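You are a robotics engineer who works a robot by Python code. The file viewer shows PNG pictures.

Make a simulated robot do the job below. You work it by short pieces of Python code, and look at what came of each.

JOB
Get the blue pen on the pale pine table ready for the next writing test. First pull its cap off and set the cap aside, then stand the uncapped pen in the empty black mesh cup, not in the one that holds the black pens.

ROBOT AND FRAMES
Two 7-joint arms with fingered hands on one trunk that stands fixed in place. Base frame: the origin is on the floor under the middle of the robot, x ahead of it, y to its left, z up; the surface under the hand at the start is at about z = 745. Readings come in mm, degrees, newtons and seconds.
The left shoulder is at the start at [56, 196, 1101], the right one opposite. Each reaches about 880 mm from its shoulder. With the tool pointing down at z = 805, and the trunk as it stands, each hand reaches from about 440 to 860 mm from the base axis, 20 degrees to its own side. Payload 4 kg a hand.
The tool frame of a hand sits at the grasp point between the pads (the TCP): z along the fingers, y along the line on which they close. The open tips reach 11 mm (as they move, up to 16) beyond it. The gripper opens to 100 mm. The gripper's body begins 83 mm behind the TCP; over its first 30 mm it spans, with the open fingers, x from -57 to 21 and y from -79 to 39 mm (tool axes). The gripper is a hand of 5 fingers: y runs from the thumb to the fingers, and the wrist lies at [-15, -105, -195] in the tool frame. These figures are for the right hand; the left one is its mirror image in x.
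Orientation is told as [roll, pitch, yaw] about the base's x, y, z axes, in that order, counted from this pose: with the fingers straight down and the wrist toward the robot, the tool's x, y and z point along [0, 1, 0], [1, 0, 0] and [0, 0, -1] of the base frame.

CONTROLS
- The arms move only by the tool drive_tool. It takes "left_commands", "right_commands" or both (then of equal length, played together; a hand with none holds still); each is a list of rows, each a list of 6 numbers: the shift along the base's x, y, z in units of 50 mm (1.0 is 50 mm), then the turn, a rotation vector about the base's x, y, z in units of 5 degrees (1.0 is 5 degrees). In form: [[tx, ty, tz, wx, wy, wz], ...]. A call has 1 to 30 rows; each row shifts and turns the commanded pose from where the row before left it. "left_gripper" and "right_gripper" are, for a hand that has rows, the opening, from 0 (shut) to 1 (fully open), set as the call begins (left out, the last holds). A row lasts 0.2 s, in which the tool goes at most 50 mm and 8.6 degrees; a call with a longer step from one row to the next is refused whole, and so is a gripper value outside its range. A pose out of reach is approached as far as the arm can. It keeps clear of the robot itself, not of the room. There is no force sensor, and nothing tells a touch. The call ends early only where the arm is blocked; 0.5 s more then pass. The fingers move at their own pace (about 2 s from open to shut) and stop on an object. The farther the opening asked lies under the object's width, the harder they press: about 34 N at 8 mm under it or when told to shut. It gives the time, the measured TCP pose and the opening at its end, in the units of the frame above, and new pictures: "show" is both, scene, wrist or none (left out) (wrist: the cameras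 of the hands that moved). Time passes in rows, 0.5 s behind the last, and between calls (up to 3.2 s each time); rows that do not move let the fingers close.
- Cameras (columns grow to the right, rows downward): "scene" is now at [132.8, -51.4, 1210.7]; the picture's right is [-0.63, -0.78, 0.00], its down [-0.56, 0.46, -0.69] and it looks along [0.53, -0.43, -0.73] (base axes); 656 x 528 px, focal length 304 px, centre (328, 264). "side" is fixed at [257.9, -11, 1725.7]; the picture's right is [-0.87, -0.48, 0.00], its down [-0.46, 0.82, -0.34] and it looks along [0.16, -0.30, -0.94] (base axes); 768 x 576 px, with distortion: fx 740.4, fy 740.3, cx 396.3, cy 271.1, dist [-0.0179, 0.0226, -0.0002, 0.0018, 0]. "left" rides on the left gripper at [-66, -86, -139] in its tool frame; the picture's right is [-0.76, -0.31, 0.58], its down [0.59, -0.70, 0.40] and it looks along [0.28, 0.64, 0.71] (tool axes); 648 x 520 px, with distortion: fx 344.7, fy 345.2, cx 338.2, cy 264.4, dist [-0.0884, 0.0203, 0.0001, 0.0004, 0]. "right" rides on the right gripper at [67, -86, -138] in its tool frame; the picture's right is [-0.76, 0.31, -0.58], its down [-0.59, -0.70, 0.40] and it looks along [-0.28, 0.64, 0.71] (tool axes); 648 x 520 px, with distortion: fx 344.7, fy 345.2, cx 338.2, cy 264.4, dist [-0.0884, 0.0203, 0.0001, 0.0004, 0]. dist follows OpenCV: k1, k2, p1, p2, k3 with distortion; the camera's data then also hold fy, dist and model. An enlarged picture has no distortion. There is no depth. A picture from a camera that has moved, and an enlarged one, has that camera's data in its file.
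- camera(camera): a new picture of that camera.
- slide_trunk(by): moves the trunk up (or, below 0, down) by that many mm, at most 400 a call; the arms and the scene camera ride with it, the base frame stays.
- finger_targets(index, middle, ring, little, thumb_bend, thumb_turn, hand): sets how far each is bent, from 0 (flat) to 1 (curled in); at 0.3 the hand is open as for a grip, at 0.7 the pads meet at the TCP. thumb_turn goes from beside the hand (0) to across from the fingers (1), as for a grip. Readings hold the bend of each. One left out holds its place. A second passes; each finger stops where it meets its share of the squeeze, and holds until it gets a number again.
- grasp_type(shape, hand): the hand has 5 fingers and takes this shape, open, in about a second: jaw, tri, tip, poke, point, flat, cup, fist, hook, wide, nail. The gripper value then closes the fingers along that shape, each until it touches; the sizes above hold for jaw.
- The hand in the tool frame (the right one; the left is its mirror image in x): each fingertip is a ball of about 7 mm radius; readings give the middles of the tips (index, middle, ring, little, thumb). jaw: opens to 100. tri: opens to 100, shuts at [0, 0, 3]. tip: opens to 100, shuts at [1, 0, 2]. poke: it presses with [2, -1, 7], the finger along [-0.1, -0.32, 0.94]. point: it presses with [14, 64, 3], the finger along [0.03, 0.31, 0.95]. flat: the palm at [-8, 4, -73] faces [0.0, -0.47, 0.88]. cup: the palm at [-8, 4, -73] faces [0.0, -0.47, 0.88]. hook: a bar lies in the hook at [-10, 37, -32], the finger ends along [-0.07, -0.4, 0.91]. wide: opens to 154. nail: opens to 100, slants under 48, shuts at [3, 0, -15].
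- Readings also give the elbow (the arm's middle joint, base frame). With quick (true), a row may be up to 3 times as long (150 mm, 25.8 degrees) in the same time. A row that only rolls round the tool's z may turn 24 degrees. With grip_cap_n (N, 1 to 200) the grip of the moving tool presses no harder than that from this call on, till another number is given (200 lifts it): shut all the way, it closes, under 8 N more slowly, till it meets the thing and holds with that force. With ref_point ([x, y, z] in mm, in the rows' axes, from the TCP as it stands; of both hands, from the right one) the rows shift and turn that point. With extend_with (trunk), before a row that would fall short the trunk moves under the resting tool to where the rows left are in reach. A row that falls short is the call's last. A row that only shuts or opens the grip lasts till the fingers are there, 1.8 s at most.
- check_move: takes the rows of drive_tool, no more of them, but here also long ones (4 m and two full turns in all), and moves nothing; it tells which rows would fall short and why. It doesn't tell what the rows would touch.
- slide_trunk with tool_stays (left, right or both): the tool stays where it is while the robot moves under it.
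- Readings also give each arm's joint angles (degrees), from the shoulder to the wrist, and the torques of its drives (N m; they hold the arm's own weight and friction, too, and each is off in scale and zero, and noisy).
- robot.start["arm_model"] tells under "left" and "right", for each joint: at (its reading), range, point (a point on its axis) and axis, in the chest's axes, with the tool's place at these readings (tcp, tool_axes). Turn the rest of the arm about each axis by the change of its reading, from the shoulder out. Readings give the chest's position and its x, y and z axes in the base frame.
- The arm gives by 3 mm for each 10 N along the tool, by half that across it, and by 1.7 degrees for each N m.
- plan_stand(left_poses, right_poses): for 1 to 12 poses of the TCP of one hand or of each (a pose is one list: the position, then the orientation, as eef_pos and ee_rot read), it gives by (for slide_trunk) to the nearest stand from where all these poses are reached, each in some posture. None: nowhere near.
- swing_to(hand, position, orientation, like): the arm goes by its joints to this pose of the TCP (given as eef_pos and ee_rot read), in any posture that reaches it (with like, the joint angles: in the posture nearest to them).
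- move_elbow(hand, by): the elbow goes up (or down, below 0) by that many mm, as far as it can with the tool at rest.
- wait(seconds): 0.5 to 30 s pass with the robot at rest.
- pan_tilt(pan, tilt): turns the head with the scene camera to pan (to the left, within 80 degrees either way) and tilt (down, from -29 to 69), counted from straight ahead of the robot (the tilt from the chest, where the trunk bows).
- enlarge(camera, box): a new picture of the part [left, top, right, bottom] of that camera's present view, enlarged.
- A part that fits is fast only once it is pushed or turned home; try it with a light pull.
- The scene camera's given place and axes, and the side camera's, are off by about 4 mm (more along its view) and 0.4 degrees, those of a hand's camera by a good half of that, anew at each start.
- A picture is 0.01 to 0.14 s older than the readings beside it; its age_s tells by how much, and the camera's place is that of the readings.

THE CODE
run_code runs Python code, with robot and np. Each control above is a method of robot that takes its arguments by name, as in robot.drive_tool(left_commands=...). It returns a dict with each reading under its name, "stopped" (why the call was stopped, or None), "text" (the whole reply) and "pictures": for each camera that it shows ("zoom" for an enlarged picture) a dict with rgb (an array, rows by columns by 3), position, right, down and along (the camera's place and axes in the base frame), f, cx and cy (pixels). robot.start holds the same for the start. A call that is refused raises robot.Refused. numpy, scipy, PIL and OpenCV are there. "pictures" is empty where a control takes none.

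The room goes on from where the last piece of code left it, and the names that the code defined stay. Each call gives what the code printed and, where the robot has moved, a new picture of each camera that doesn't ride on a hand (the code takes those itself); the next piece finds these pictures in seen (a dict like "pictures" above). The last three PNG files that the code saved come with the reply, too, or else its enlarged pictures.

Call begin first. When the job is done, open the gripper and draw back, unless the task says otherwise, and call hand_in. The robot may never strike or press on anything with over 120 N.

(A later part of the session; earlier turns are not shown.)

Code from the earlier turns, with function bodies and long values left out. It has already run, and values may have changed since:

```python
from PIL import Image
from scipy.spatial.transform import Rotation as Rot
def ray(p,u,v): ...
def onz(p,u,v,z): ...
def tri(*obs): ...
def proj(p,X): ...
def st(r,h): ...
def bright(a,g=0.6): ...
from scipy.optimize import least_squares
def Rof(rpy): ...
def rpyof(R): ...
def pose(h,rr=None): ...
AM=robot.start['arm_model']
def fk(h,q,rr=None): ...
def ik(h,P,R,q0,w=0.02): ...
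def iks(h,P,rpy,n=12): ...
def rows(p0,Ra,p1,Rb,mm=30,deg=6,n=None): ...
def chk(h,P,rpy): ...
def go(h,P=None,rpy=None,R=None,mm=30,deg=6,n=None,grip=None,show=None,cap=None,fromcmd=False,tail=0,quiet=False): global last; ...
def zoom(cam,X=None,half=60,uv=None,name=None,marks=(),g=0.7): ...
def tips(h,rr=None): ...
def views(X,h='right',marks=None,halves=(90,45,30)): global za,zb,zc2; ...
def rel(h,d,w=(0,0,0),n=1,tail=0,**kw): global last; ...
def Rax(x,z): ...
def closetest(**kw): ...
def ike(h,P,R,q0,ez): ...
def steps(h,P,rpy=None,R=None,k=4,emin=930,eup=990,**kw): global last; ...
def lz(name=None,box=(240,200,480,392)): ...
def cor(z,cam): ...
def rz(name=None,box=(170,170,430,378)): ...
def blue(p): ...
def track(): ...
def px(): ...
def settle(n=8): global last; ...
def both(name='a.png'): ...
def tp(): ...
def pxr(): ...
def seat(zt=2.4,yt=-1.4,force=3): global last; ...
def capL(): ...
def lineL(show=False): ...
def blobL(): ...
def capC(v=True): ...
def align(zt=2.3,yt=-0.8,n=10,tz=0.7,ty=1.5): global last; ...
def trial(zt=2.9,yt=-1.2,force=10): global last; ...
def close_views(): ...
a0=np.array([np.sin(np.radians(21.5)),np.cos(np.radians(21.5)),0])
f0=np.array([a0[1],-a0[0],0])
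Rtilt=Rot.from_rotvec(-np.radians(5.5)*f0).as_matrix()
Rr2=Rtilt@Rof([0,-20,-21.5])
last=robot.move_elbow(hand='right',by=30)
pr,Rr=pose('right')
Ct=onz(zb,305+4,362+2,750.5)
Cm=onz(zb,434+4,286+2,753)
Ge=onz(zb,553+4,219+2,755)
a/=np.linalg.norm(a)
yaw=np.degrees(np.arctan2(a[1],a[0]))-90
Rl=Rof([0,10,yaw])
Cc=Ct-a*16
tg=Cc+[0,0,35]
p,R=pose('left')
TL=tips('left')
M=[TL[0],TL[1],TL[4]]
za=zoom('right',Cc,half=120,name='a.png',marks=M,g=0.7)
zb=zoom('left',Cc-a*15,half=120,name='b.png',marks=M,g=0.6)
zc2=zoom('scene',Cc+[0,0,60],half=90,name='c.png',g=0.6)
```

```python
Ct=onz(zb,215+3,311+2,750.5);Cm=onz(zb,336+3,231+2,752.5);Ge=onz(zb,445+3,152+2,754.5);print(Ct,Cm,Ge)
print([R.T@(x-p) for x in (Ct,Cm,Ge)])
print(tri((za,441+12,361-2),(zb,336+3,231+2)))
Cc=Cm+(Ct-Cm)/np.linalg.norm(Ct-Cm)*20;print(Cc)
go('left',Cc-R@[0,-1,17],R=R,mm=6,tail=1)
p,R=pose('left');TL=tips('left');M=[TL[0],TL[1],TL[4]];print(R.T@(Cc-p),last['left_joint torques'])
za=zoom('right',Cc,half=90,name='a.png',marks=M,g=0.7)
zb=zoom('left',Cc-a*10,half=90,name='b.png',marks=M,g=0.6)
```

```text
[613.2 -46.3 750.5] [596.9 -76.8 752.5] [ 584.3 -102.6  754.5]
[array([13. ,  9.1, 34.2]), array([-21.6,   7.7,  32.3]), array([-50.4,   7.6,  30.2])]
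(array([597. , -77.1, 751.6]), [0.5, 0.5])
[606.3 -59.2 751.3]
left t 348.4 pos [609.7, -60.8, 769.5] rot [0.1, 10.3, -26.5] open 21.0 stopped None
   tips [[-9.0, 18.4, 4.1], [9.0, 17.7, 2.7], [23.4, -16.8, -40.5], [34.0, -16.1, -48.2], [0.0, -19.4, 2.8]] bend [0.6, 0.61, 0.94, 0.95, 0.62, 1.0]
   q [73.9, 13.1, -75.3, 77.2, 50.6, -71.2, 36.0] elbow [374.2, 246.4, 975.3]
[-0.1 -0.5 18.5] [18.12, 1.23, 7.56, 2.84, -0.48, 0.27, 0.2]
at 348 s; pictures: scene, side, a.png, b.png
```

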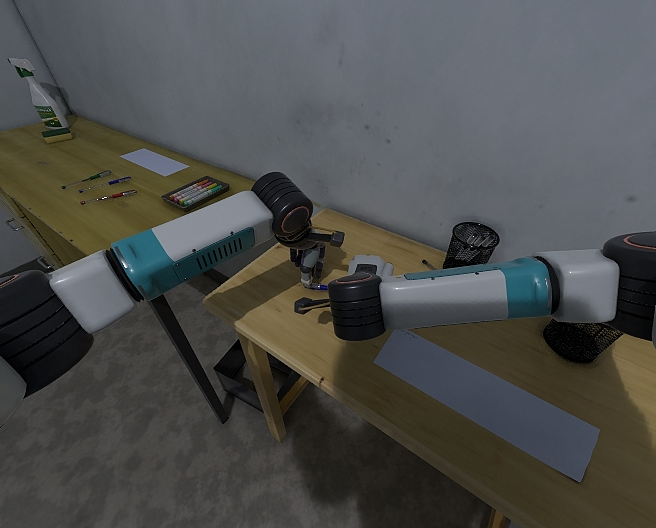

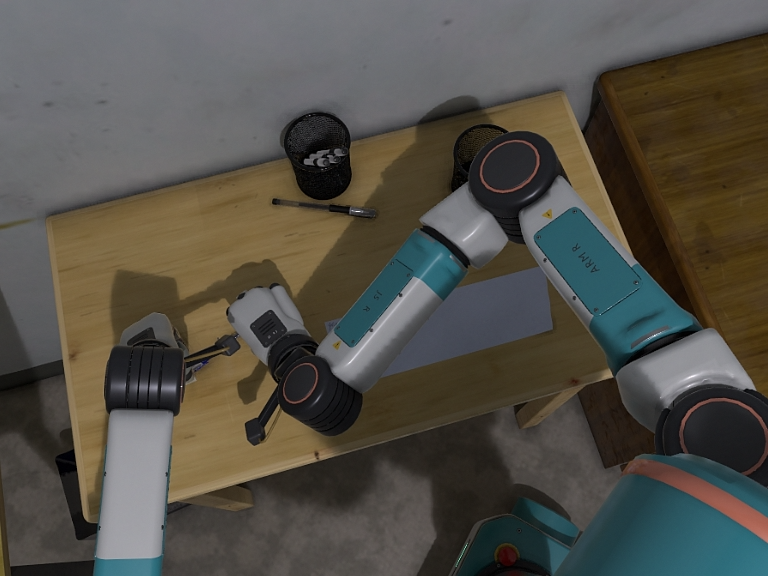

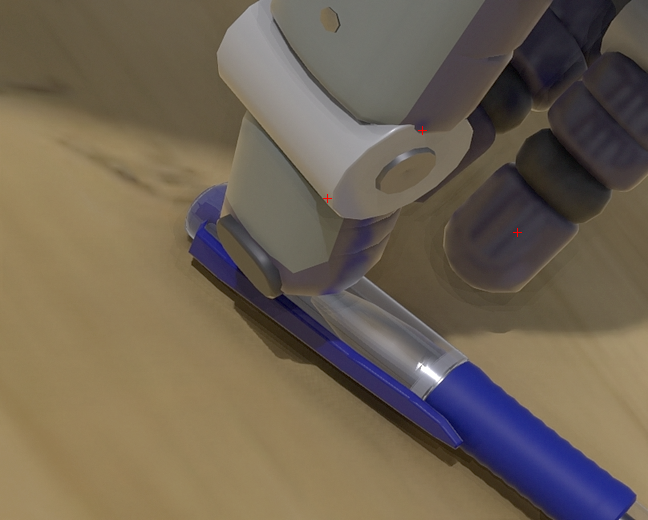

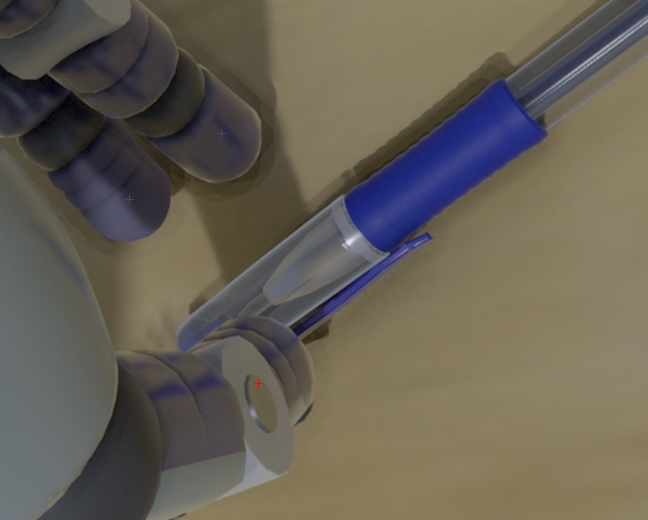

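```python
rel('left',np.array([0,0,-8])+R@[0,-1.5,0],n=2,tail=0,left_gripper=0.19)
for k in range(3):
    rel('left',[0,0,-2]);tp()
p,R=pose('left');TL=tips('left');M=[TL[0],TL[1],TL[4]];print(R.T@(Cc-p),pxr())
za=zoom('right',Cc,half=90,name='a.png',marks=M,g=0.7)
zb=zoom('left',Cc-a*10,half=90,name='b.png',marks=M,g=0.6)
```

```text
left [607.5, -60.2, 760.7] [0.0, 10.3, -26.5] op 18.0 tq [19.1, 0.99, 7.45, 2.72, -0.51, 0.39, 0.17] tips [-9.4, 16.8, 3.5] [-1.4, -17.4, 2.8] None
left [607.8, -61.4, 758.7] [0.1, 10.2, -26.5] op 18.0 tq [17.94, 1.1, 6.98, 2.94, -0.41, 0.23, 0.13] tips [-8.5, 15.8, 3.5] [-1.4, -17.4, 2.8] None
     L [-8.5, 15.8, 3.5] [9.7, 16.3, 3.7] [-1.4, -17.4, 2.8] R [9.1, 9.0, 3.0] [-8.5, 8.2, 3.8] [-0.7, -10.2, 3.2]
left [608.5, -59.9, 759.1] [0.1, 10.0, -26.4] op 17.3 tq [16.62, 1.35, 5.7, 2.89, -0.23, 0.03, 0.15] tips [-8.5, 15.8, 3.5] [-1.4, -17.4, 2.8] None
     L [-8.5, 15.8, 3.5] [9.0, 14.7, 3.9] [-1.4, -17.4, 2.8] R [9.1, 9.0, 3.0] [-8.5, 8.2, 3.8] [-0.7, -10.2, 3.2]
left [609.7, -61.1, 759.8] [0.1, 9.7, -26.5] op 19.2 tq [14.6, 2.09, 5.24, 1.38, -0.42, 0.06, 0.18] tips [-8.6, 16.0, 3.9] [-1.4, -17.4, 2.8] None
     L [-8.6, 16.0, 3.9] [9.0, 14.7, 3.9] [-1.4, -17.4, 2.8] R [9.1, 9.0, 3.0] [-8.5, 8.2, 3.8] [-0.7, -10.2, 3.2]
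[ 0.2 -2.4  9. ] [198.2 239.2]
at 351 s; pictures: scene, side, a.png, b.png
```

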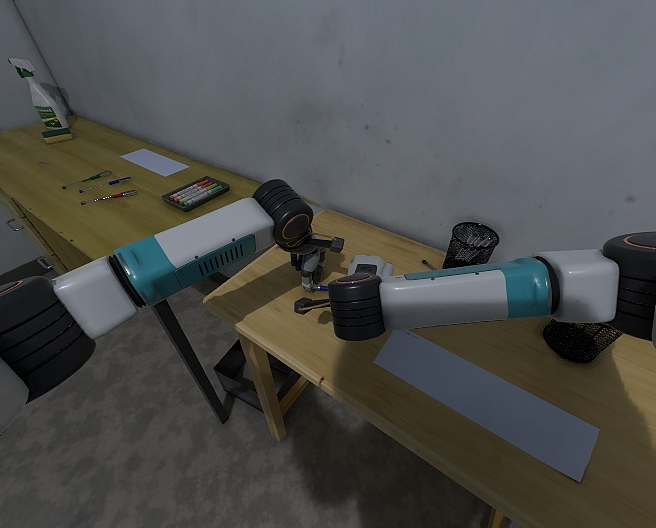

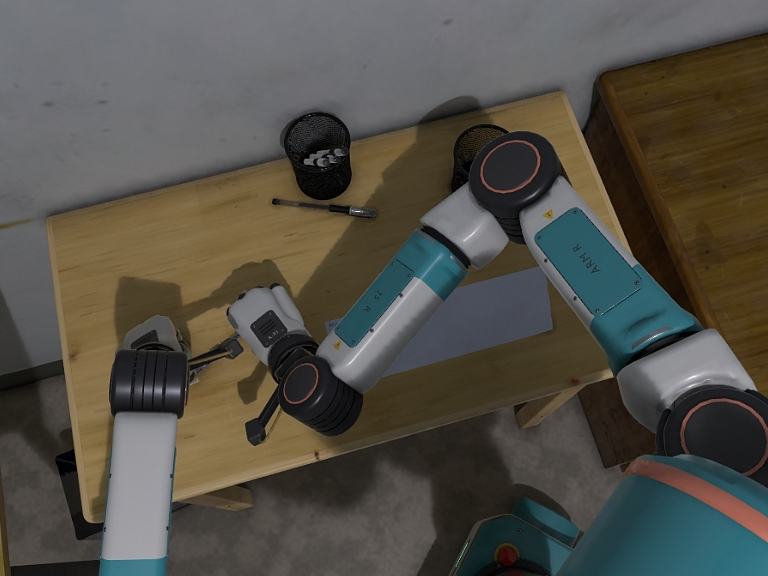

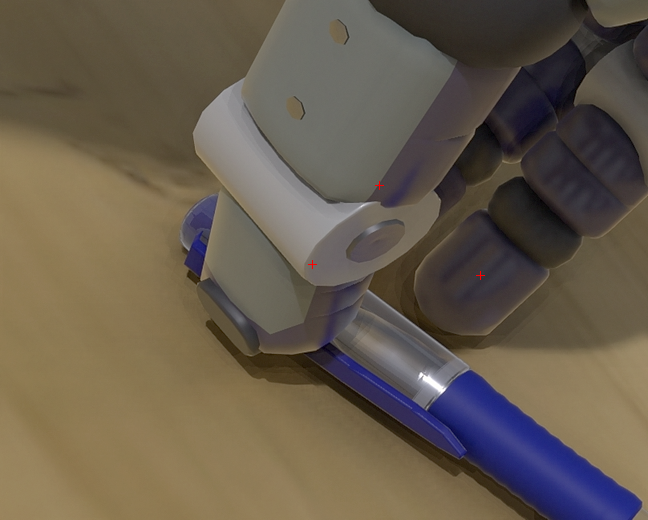

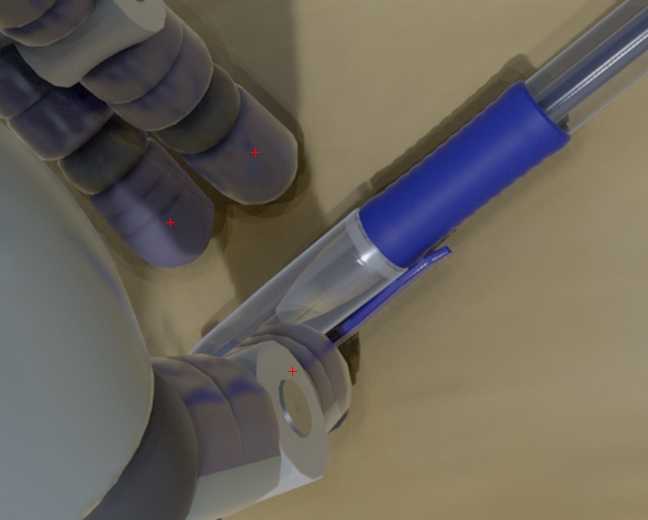

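```python
rel('left',[0,0,-1],tail=4,left_gripper=0,grip_cap_n=20);tp()
last=robot.wait(seconds=1.5);tp();print(last['left_eef_pos'],last['left_opening'],last['left_joint torques'],pxr())
p,R=pose('left');TL=tips('left');M=[TL[0],TL[1],TL[4]];print(R.T@(Cc-p))
za=zoom('right',Cc,half=90,name='a.png',marks=M,g=0.7)
zb=zoom('left',Cc-a*10,half=90,name='b.png',marks=M,g=0.6)
rz('c.png',box=(70,100,430,388));
```

```text
left [608.5, -60.5, 758.4] [0.1, 9.8, -26.5] op 4.0 tq [14.57, 1.97, 3.93, 2.1, -0.03, -0.18, 0.13] tips [-7.0, 5.3, 1.4] [-0.2, -16.3, 2.8] None
     L [-7.0, 5.3, 1.4] [9.5, 3.2, 3.6] [-0.2, -16.3, 2.8] R [7.9, 8.8, 3.5] [-7.9, 7.7, 3.7] [0.4, -11.3, 2.9]
     L [-7.4, 3.9, 0.8] [9.5, 3.2, 3.6] [-0.2, -16.3, 2.8] R [7.9, 8.8, 3.5] [-7.9, 7.8, 3.9] [0.4, -11.3, 2.9]
[608.2, -60.7, 758.4] 8.3 [14.76, 1.87, 4.0, 1.37, -0.13, -0.24, 0.11] [197.6 238.8]
[ 0.5 -1.1  7.4]
at 354 s; pictures: scene, side, a.png, b.png, c.png
```

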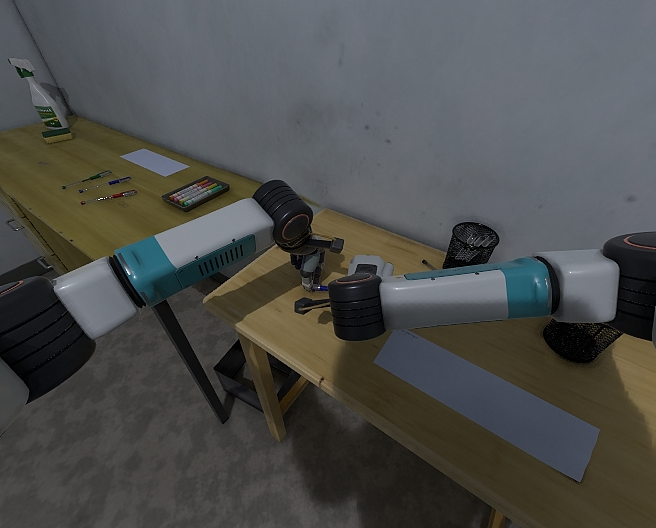

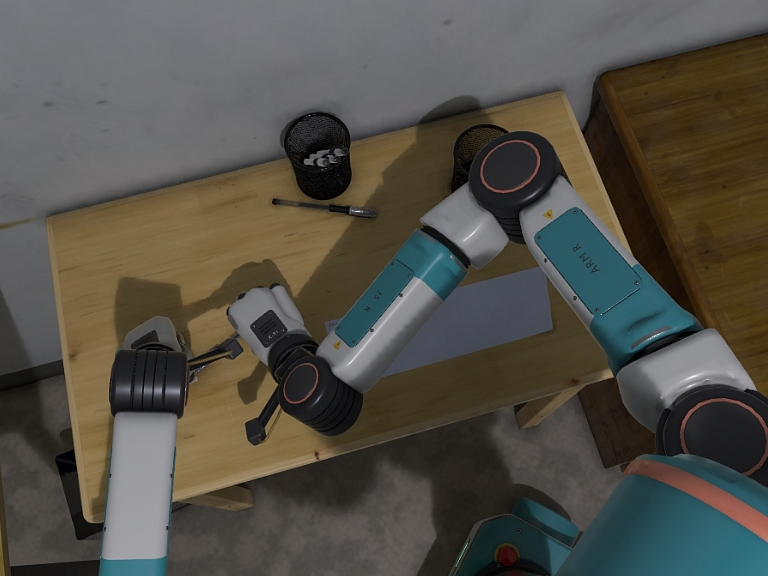

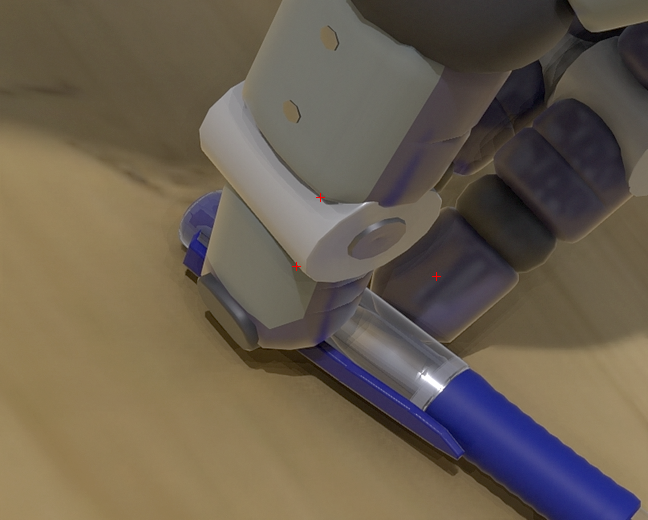

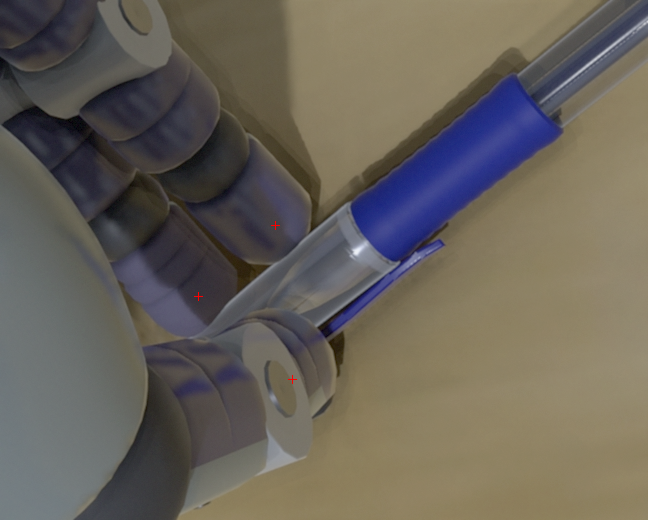

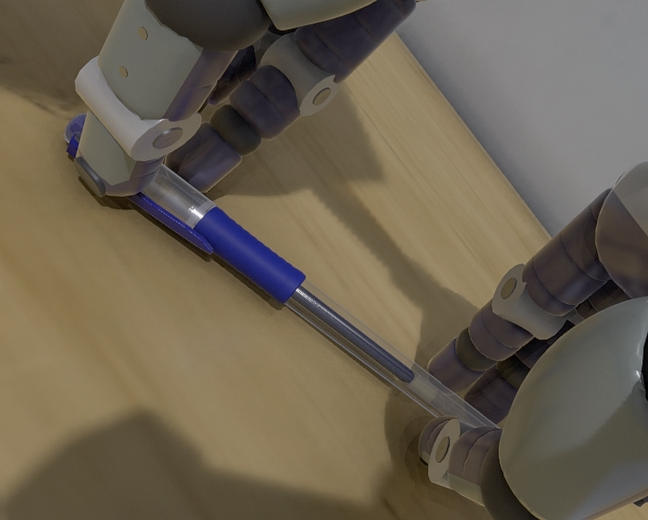

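```python
rel('left',[0,0,-3],tail=1);tp()
rel('right',[0,0,0],tail=2,right_gripper=0,grip_cap_n=14);tp()
BL2=(290,190,550,398)
def both2(name='a.png'):
    i1=lz(box=BL2);i2=rz(box=(70,100,430,388));im=np.hstack([i1['im'][:519],i2['im'][:519]])
    if name: Image.fromarray(im).save(name)
    return im
def force(h,t0):
    q=np.array(last[h+'_joint angles']);p0=fk(h,q)[0];J=[]
    for i in range(7):
        d=np.zeros(7);d[i]=0.1;J.append((fk(h,q+d)[0]-p0)/np.radians(0.1)/1000)
    W=np.array([.4,.4,.25,.25,.06,.08,.05])
    return np.linalg.lstsq(np.array(J)/W[:,None],(np.array(last[h+'_joint torques'])-t0)/W,rcond=None)[0]
pr,Rr=pose('right')
ax=(pr+Rr@[0,-1,3])-Cc;ax/=np.linalg.norm(ax);print(ax*100)
t0=np.array(last['right_joint torques']);u0=px();v0=pxr();ims=[both2(None)]
for k in range(8):
    rel('right',ax*2.0);u=px();v=pxr();F=force('right',t0);print('     F',F,round(F@ax,1),'dL',u-u0,'dR',v-v0);tp()
    ims.append(both2(None))
    if np.linalg.norm(u-u0)>6 or np.linalg.norm(v-v0)>7: break
Image.fromarray(np.vstack([ims[0],ims[-1]])).save('a.png')
```

```text
left [608.6, -60.9, 758.1] [0.1, 10.1, -26.7] op 3.2 tq [13.09, 1.34, 3.54, 1.11, -0.05, -0.14, 0.14] tips [-7.4, 3.9, 0.8] [-0.2, -16.3, 2.8] None
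     L [-7.4, 3.9, 0.8] [9.1, 1.9, 4.3] [-0.2, -16.3, 2.8] R [7.9, 8.8, 3.5] [-7.9, 7.8, 3.9] [0.4, -11.3, 2.9]
right [557.1, -157.1, 762.9] [-5.7, -19.9, -19.5] op 5.8 tq [13.8, 1.27, 5.49, 2.4, -0.83, -0.05, 0.1] tips [9.6, 8.7, 2.3] [0.4, -11.3, 2.9] None
     L [-7.4, 3.9, 0.8] [9.1, 1.9, 4.3] [-0.2, -16.3, 2.8] R [9.6, 8.7, 2.3] [-7.9, 7.8, 3.9] [0.4, -11.3, 2.9]
[-44.7 -89.1   7.6]
right [556.0, -158.9, 761.3] [-5.6, -19.9, -19.5] op 5.8 tq [12.83, 2.86, 5.32, 2.21, -0.73, -0.62, 0.1] tips [9.6, 8.7, 2.3] [0.8, -11.1, 3.8] None
     F [-1.4 -2.2  0.6] 2.6 dL [ 0.8 -0.1] dR [-1.6 -1.9]
     L [-7.4, 3.9, 0.8] [9.1, 1.9, 4.3] [-0.2, -16.3, 2.8] R [9.6, 8.7, 2.3] [-6.1, 7.4, 2.4] [0.8, -11.1, 3.8]
right [555.4, -158.5, 762.7] [-5.6, -19.9, -19.5] op 5.8 tq [12.27, 4.67, 5.09, 1.42, -0.72, -0.86, -0.06] tips [9.6, 8.7, 2.3] [0.8, -11.1, 3.8] None
     F [-0.4 -4.1 -0.6] 3.8 dL [ 1.9 -0.7] dR [-2.5 -2.4]
     L [-7.4, 3.9, 0.8] [9.1, 1.9, 4.3] [-0.2, -16.3, 2.8] R [9.6, 8.7, 2.3] [-6.5, 7.4, 3.6] [0.8, -11.1, 3.8]
right [554.6, -160.1, 763.0] [-5.7, -19.7, -19.4] op 5.8 tq [12.54, 5.11, 5.02, 1.27, -0.63, -1.04, -0.08] tips [9.6, 8.7, 2.3] [1.0, -9.7, 2.3] None
     F [-0.9 -4.9 -0.4] 4.7 dL [ 3.2 -1.6] dR [-2.3 -3.2]
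     L [-7.4, 3.9, 0.8] [9.1, 1.9, 4.3] [-0.1, -15.8, 3.5] R [9.6, 8.7, 2.3] [-6.5, 7.4, 3.6] [1.0, -9.7, 2.3]
right [553.1, -163.0, 761.8] [-5.7, -19.8, -19.6] op 3.8 tq [13.11, 1.17, 5.36, 2.34, -0.85, -0.29, 0.16] tips [9.3, 9.1, 3.0] [1.0, -9.7, 2.3] None
     F [-0.4 -0.6  0.3] 0.8 dL [ 8.6 -8.1] dR [ 0.1 -2.3]
     L [-7.4, 3.9, 0.8] [8.5, 0.9, 2.5] [-0.9, -16.5, 3.7] R [9.3, 9.1, 3.0] [-7.0, 6.6, 2.9] [1.0, -9.7, 2.3]
at 359 s; pictures: scene, side, a.png
```

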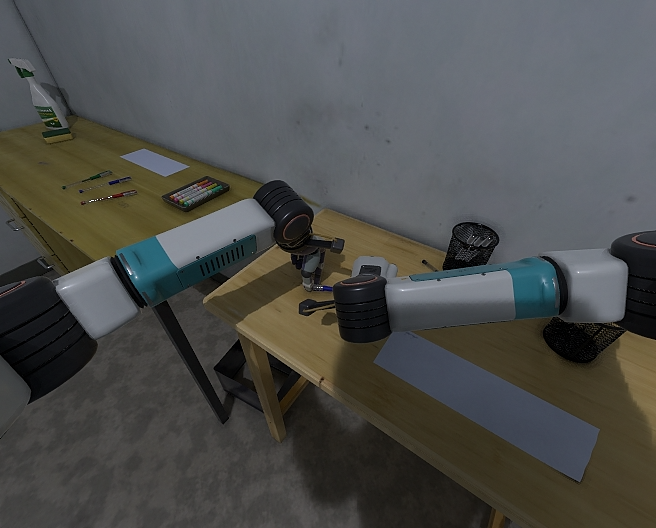

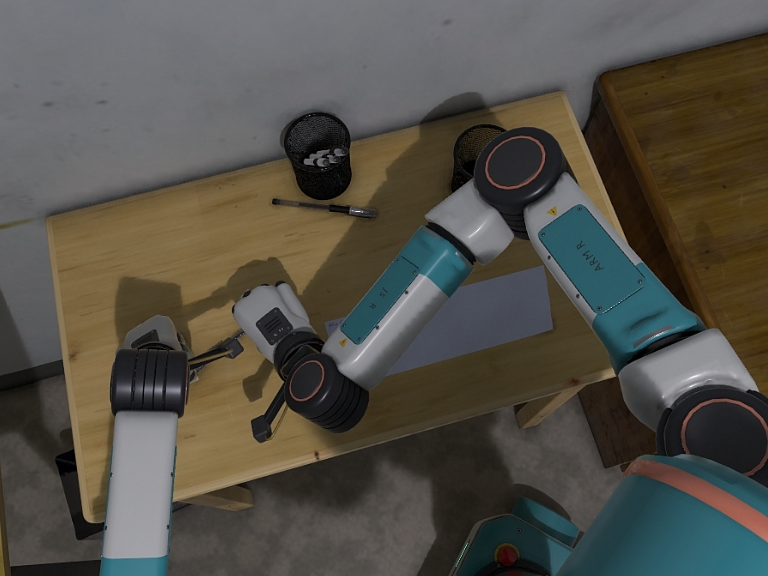

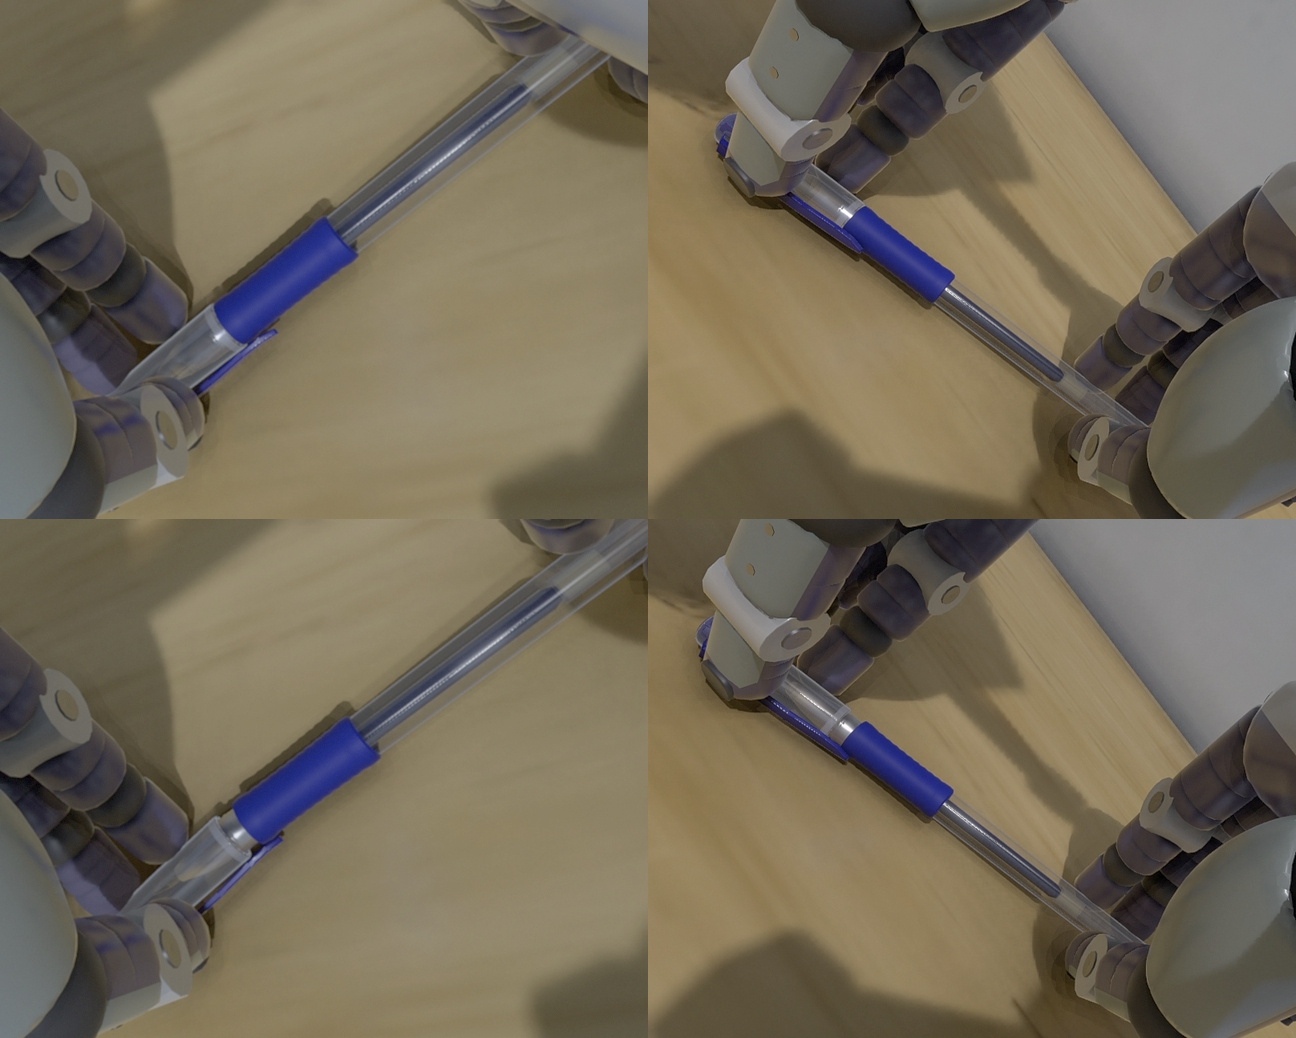

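```python
rel('right',ax*8,n=3,right_gripper=0,grip_cap_n=10);print(force('right',t0),pxr()-v0);tp()
i1=both2(None)
if np.linalg.norm(pxr()-v0)<10:
    rel('right',ax*26,n=7,tail=1);print(force('right',t0),pxr()-v0);tp()
i2=both2(None)
Image.fromarray(np.vstack([i1,i2])).save('a.png')
```

```text
right [550.0, -170.2, 765.4] [-5.7, -19.9, -19.6] op 2.5 tq [13.03, 1.25, 5.63, 2.4, -0.8, -0.27, 0.11] tips [8.7, 10.2, 3.6] [-0.1, -10.3, 2.5] None
[-0.8 -0.6  0.5] [ 3.2 -1.5]
     L [-7.4, 3.9, 0.8] [8.5, 0.9, 2.5] [-0.9, -16.5, 3.7] R [8.7, 10.2, 3.6] [-9.7, 7.5, 3.6] [-0.1, -10.3, 2.5]
right [537.4, -194.3, 766.8] [-5.6, -19.8, -19.6] op 2.3 tq [12.1, 2.2, 4.95, 2.41, -0.83, -0.2, 0.13] tips [8.9, 9.0, 2.7] [-0.1, -10.3, 2.5] None
[ 0.  -0.8 -0.7] [ 3.9 -1.8]
     L [-7.4, 3.9, 0.8] [9.9, 1.4, 3.2] [-0.9, -15.3, 2.8] R [8.9, 9.0, 2.7] [-9.7, 7.5, 3.6] [-0.1, -10.3, 2.5]
at 361 s; pictures: scene, side, a.png
```

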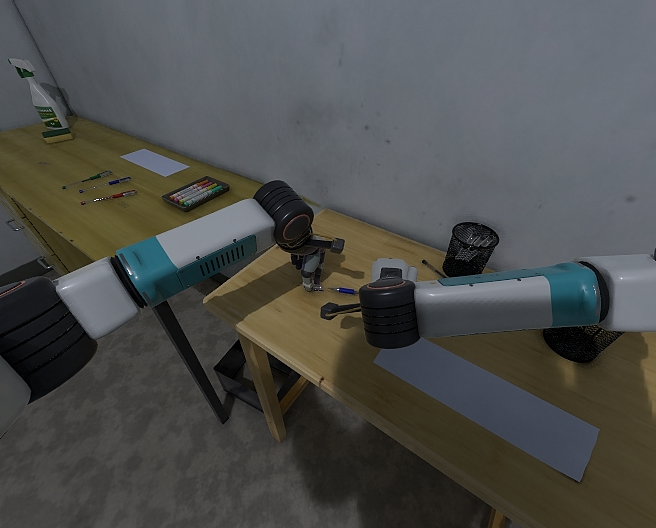

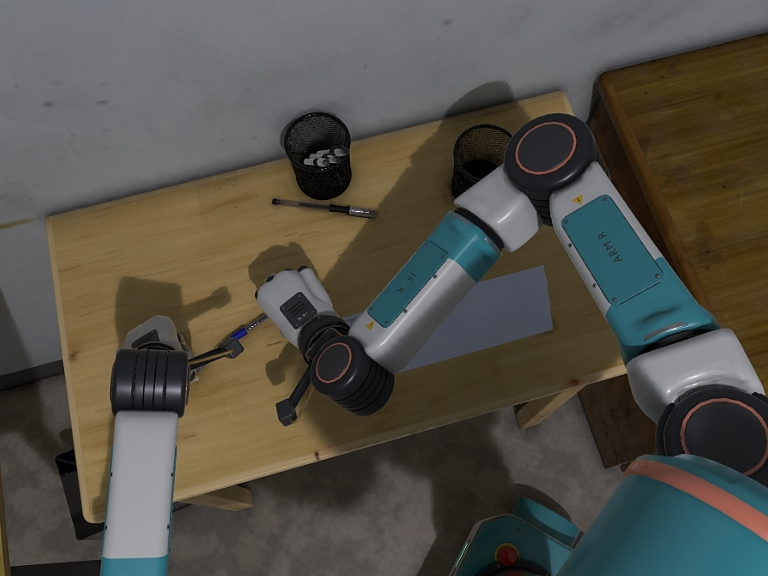

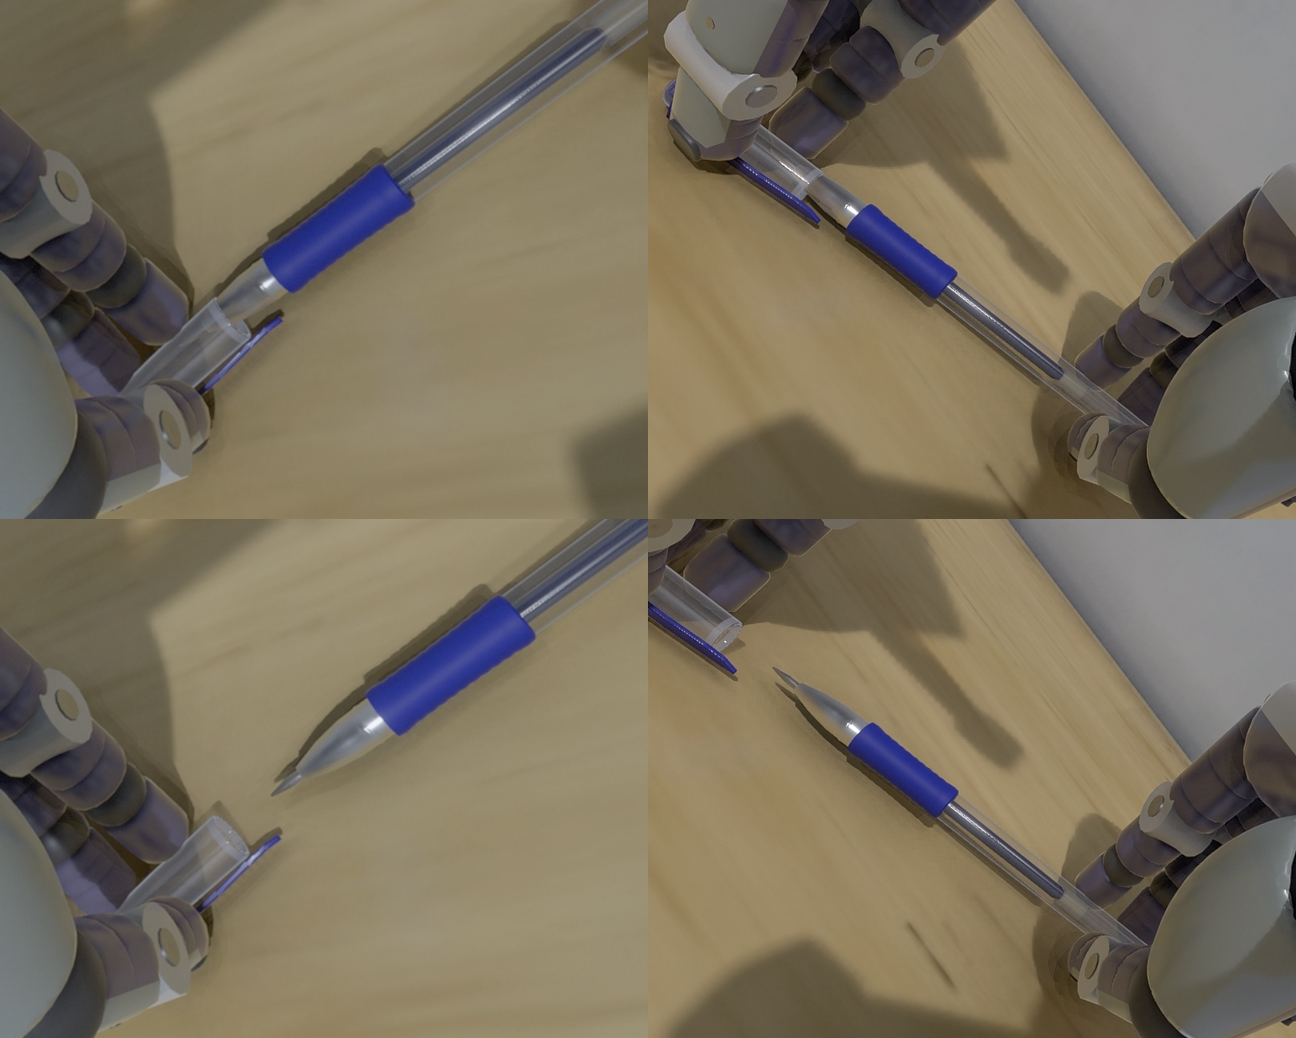

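```python
rel('right',[-5,-10,15],n=3,right_gripper=0,grip_cap_n=9)
rel('left',[0,0,4],n=2,tail=1,left_gripper=0,grip_cap_n=4);tp()
rel('left',[0,0,3],n=2,tail=3,left_gripper=0.22);tp()
rel('left',[0,0,30],n=5,tail=1)
zb=zoom('left',Cc,half=120,name='b.png',g=0.6)
ok=steps('left',[630,40,900],[0,0,-26],k=1,emin=900,eup=960,mm=20)
zs=zoom('side',Cc,half=64,name='s.png',g=0.6);tp();print(pxr())
```

```text
right [531.8, -204.0, 782.6] [-5.7, -19.8, -19.5] op 1.9 tq [12.21, 2.25, 5.28, 2.12, -0.71, -0.2, 0.05] tips [8.9, 9.0, 2.7] [0.1, -10.2, 3.1] None
left [608.4, -62.0, 757.3] [0.0, 10.1, -26.5] op 7.0 tq [16.03, 2.51, 5.92, 1.9, -0.42, -0.04, 0.1] tips [-9.3, 5.3, 1.7] [-0.3, -14.8, 3.0] None
     L [-9.3, 5.3, 1.7] [9.1, 3.2, 3.9] [-0.3, -14.8, 3.0] R [8.9, 9.0, 2.7] [-8.1, 7.7, 3.8] [0.1, -10.2, 3.1]
left [608.7, -60.1, 760.6] [0.0, 10.0, -26.5] op 30.2 tq [17.53, 1.98, 6.22, 2.15, -0.57, 0.27, 0.14] tips [-8.6, 19.3, 2.7] [0.1, -20.4, 3.2] None
     L [-8.6, 19.3, 2.7] [9.6, 24.0, 1.5] [0.1, -20.4, 3.2] R [8.9, 9.0, 2.7] [-9.9, 6.7, 3.5] [0.1, -10.2, 3.1]
left [607.6, -60.2, 787.7] [0.0, 10.2, -26.5] op 22.9 tq [19.42, 0.43, 7.57, 2.23, -0.43, 0.43, 0.13] tips [-8.4, 17.7, 4.2] [-0.8, -18.8, 2.2] None
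left [630.1, 41.1, 899.3] [-0.1, -0.4, -26.0] op 22.8 q [79.2, 30.7, -66.2, 94.3, 55.6, -73.2, 32.8] elbow [353.5, 348.1, 1018.4] None
     L [-8.4, 17.7, 4.2] [8.9, 18.2, 3.6] [-0.8, -18.8, 2.2] R [8.9, 9.0, 2.7] [-9.9, 6.7, 3.5] [1.5, -10.6, 3.0]
[199.8 237.3]
at 368 s; pictures: scene, side, b.png, s.png
```

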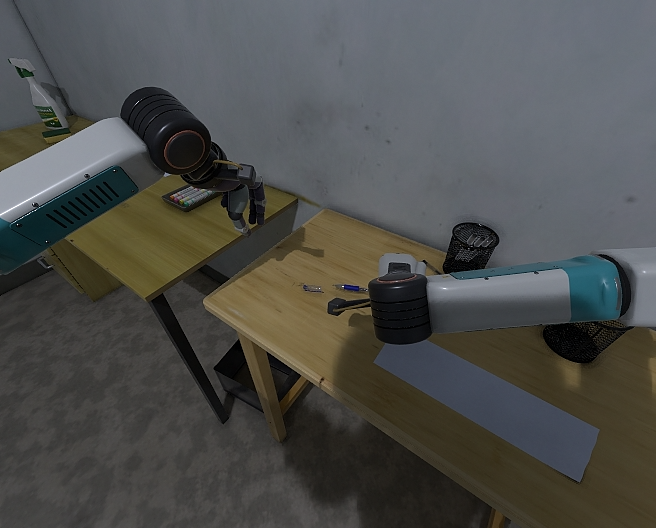

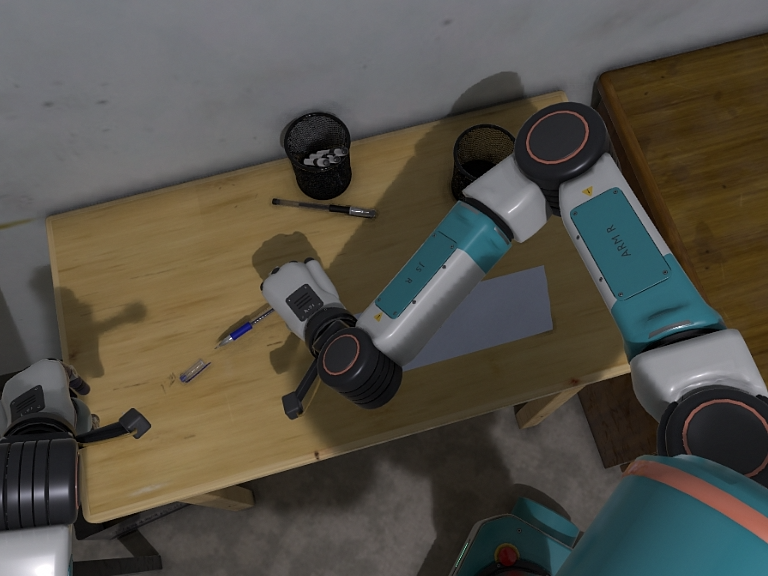

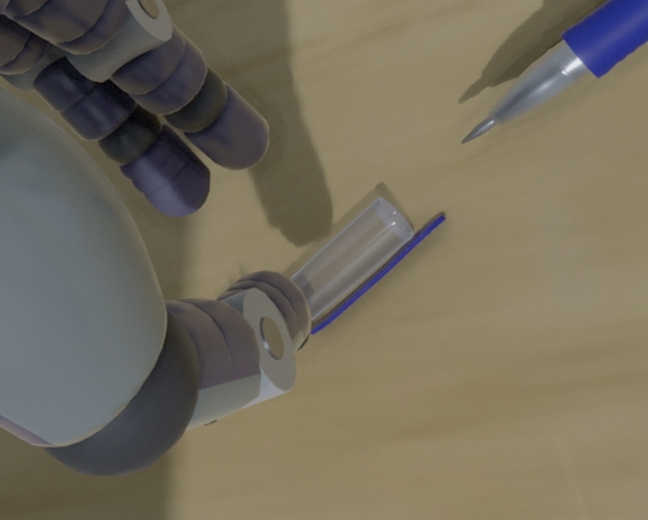

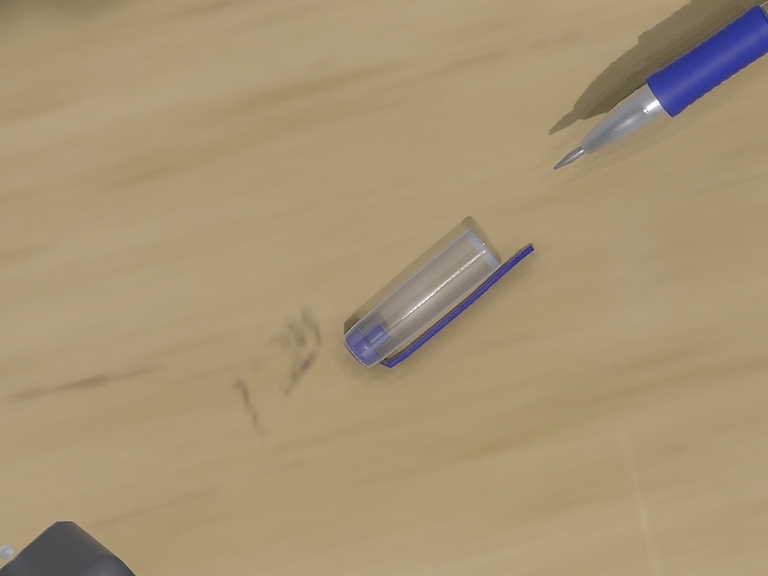

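```python
def Rcup(ph,tilt):
    h=np.array([np.cos(np.radians(ph)),np.sin(np.radians(ph)),0]);t=np.radians(tilt)
    return Rax(-np.cos(t)*np.array([0,0,1.])-np.sin(t)*h, np.cos(t)*h-np.sin(t)*np.array([0,0,1.])),h
print(last['right_joint angles'],last['right_elbow'])
for ph in (-45,-20,0):
    Rc,h=Rcup(ph,15)
    for zc in (865,985):
        P=np.array([387,-494,zc])+h*15;print('phi',ph,'z',zc,rpyof(Rc))
        q=np.array([20,70,-60,120,-80,-70,70.])
        for ez in (1000,1060,1120): q=ike('right',P,Rc,q,ez)
```

```text
[76.1, 49.3, -98.3, 123.2, 9.7, -93.7, 100.6] [286.4, -435.0, 1007.1]
phi -45 z 865 [-75.   0.  45.]
1000 err 0.0 q [ 121.2  128.9 -136.7  130.   -21.4  -16.8    4.4] elbow [-116.4 -476.  1000. ] wrist [ 192.7 -448.6  930. ]
1060 err 0.0 q [ 105.4  120.3 -130.6  130.   -46.   -24.4   36. ] elbow [ -92.4 -503.8 1060. ] wrist [ 192.8 -448.6  930. ]
1120 err 0.0 q [  80.6  112.9 -115.6  130.   -56.1  -35.5   53.8] elbow [ -51.6 -522.6 1120. ] wrist [ 192.8 -448.6  930. ]
phi -45 z 985 [-75.   0.  45.]
1000 err 0.0 q [ 123.5  130.9 -114.1  138.5   38.6  -28.   -43.1] elbow [-120.5 -473.5 1000. ] wrist [ 192.7 -448.6 1050. ]
1060 err 0.0 q [ 107.5  127.1 -106.8  138.5   20.4  -22.2  -19.4] elbow [-123.  -487.1 1060. ] wrist [ 192.7 -448.6 1050. ]
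1120 err 0.0 q [ 89.6 124.8 -97.5 138.5  -5.5 -20.7  11.7] elbow [-114.2 -494.7 1120. ] wrist [ 192.7 -448.6 1050. ]
phi -20 z 865 [-75.   0.  70.]
1000 err 4.7 q [ 106.2  121.2 -126.8  115.8 -164.   -20.7  149.8] elbow [ -96.  -501.9 1058.9] wrist [ 190.9 -531.8  924.6]
1060 err 0.6 q [ 103.6  120.5 -124.7  115.7 -164.   -21.2  150.8] elbow [ -93.5 -504.2 1067.2] wrist [ 191.6 -534.5  929.3]
1120 err 0.0 q [  82.6  115.  -113.8  115.6 -134.8  -27.3  126.2] elbow [ -63.  -518.6 1120. ] wrist [ 191.7 -534.9  930. ]
phi -20 z 985 [-75.   0.  70.]
1000 err 11.1 q [  87.2  124.8  -97.8  123.7 -164.   -18.7  164.7] elbow [-113.4 -494.7 1127. ] wrist [ 189.4 -530.2 1036.1]
1060 err 6.7 q [  84.3  124.8  -95.4  123.4 -164.   -19.3  165.8] elbow [-111.1 -495.  1136.8] wrist [ 190.3 -532.3 1041.6]
1120 err 2.3 q [  81.4  124.7  -93.1  123.2 -164.   -19.9  166.9] elbow [-108.6 -495.1 1146.3] wrist [ 191.2 -534.  1047.1]
phi 0 z 865 [-75.   0.  90.]
1000 err 6.8 q [  86.6  109.6 -115.4  100.5 -164.   -48.7  150.6] elbow [ -33.9 -528.3 1105.3] wrist [ 216.1 -598.   921.2]
1060 err 3.3 q [  83.6  109.5 -112.8  100.8 -164.   -48.6  151. ] elbow [ -32.3 -528.7 1110.9] wrist [ 216.8 -598.7  925.8]
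1120 err 0.0 q [  78.4  109.2 -108.8  101.  -162.5  -48.8  150.2] elbow [ -28.  -529.4 1120. ] wrist [ 217.5 -599.2  930. ]
phi 0 z 985 [-75.   0.  90.]
1000 err 11.2 q [  69.6  118.1  -87.6  108.  -164.   -48.5  163.8] elbow [ -62.7 -513.  1165.1] wrist [ 215.2 -598.3 1035.8]
1060 err 7.5 q [  67.3  118.3  -85.7  108.  -164.   -48.6  164.3] elbow [ -60.9 -512.3 1171.3] wrist [ 215.9 -598.8 1040.4]
1120 err 3.8 q [  65.1  118.6  -83.9  108.  -164.   -48.8  164.7] elbow [ -59.2 -511.6 1177.4] wrist [ 216.7 -599.  1045.1]
at 368 s; pictures: none, as the robot has not moved
```

```python
def scan(h,P,R,angs,dz=0):
    rg=np.array(AM[h]['range']);rr=dict(last);rr['chest position']=np.array(last['chest position'])+[0,0,dz]
    S=fk(h,last[h+'_joint angles'],rr)[2][1];W=P+R@np.array([-15,-105,-195]);u=(W-S)/np.linalg.norm(W-S)
    up=np.array([0,0,1.])-u*u[2];up/=np.linalg.norm(up);out=np.cross(u,up)
    rad=np.sqrt(max(345**2-(np.linalg.norm(W-S)/2)**2,1));rng=np.random.default_rng(0)
    for an in angs:
        E=(S+W)/2+rad*(np.cos(np.radians(an))*up+np.sin(np.radians(an))*out);sol=[]
        def f(q):
            p,Rq,pts=fk(h,q,rr);return np.r_[p-P,200*Rot.from_matrix(Rq@R.T).as_rotvec(),0.1*(pts[3]-E)]
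        for k in range(8):
            s=least_squares(f,rng.uniform(rg[:,0],rg[:,1]),bounds=(rg[:,0],rg[:,1]),max_nfev=40)
            if np.linalg.norm(s.fun[:6])<1.5 and np.linalg.norm(s.fun[6:])<3 and not any(np.abs(s.x-o).max()<15 for o in sol):
                sol.append(s.x);print('  swivel',an,'q',s.x,'elbow',fk(h,s.x,rr)[2][3])
for ph in (-45,-20):
    Rc,h=Rcup(ph,15);print(ph);scan('right',np.array([387,-494,865.])+h*15,Rc,(0,30,60,90))
def chkpath(h,wps):
    p,R=pose(h);rw=[]
    for P,Rb in wps:
        rw+=rows(p,R,P,Rb,mm=1000,deg=360,n=1);p,R=np.array(P,float),Rb
    print(robot.check_move(**{h+'_commands':rw})['text'])
for ph in (-45,-20):
    Rc,h=Rcup(ph,15);pr,Rr=pose('right')
    chkpath('right',[(pr+[0,0,150],Rr),(np.array([460,-330,1000]),Rc),(np.array([387,-494,1000])+h*15,Rc),(np.array([387,-494,865])+h*15,Rc)])
```

```text
-45
  swivel 30 q [  7.2 113.7 -62.3 130.1 -59.1 -60.4  74.8] elbow [  69.8 -520.9 1215.2]
-20
  swivel 0 q [153.6  53.9 129.1 115.7  93.1  77.8 -76.9] elbow [ 172.7 -487.  1244.5]
  swivel 30 q [ 17.4 113.6 -71.9 115.7  77.2  51.7 -74.5] elbow [  45.3 -521.9 1212.6]
  swivel 60 q [  79.8  114.6 -112.2  115.7   47.6   28.3  -55.7] elbow [ -59.1 -519.6 1125.6]
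  swivel 90 q [-59.4  52.1  49.9 115.7 -24.8  22.3   6.8] elbow [-112.6 -480.8 1006.9]
right hand would fall short: row 2, 3, 4 (row 2: joint 4 at its end (1 is at the shoulder); short by 82.0 mm and 43.0 degrees; another posture of the arm reaches the last pose; with extend_with the robot looks for a place from which the rows are in reach)
right fingertips at the last pose, as now bent (base frame): [[404.0, -500.0, 855.0], [407.0, -506.0, 872.0], [350.0, -487.0, 901.0], [349.0, -482.0, 911.0], [392.0, -516.0, 863.0]]
right hand would fall short: row 2, 3, 4 (row 2: joint 4 at its end (1 is at the shoulder); short by 102.0 mm and 63.0 degrees; another posture of the arm reaches the last pose; with extend_with the robot looks for a place from which the rows are in reach)
right fingertips at the last pose, as now bent (base frame): [[405.0, -492.0, 855.0], [409.0, -496.0, 872.0], [350.0, -504.0, 901.0], [347.0, -499.0, 911.0], [400.0, -512.0, 863.0]]
at 368 s; pictures: scene, side
```

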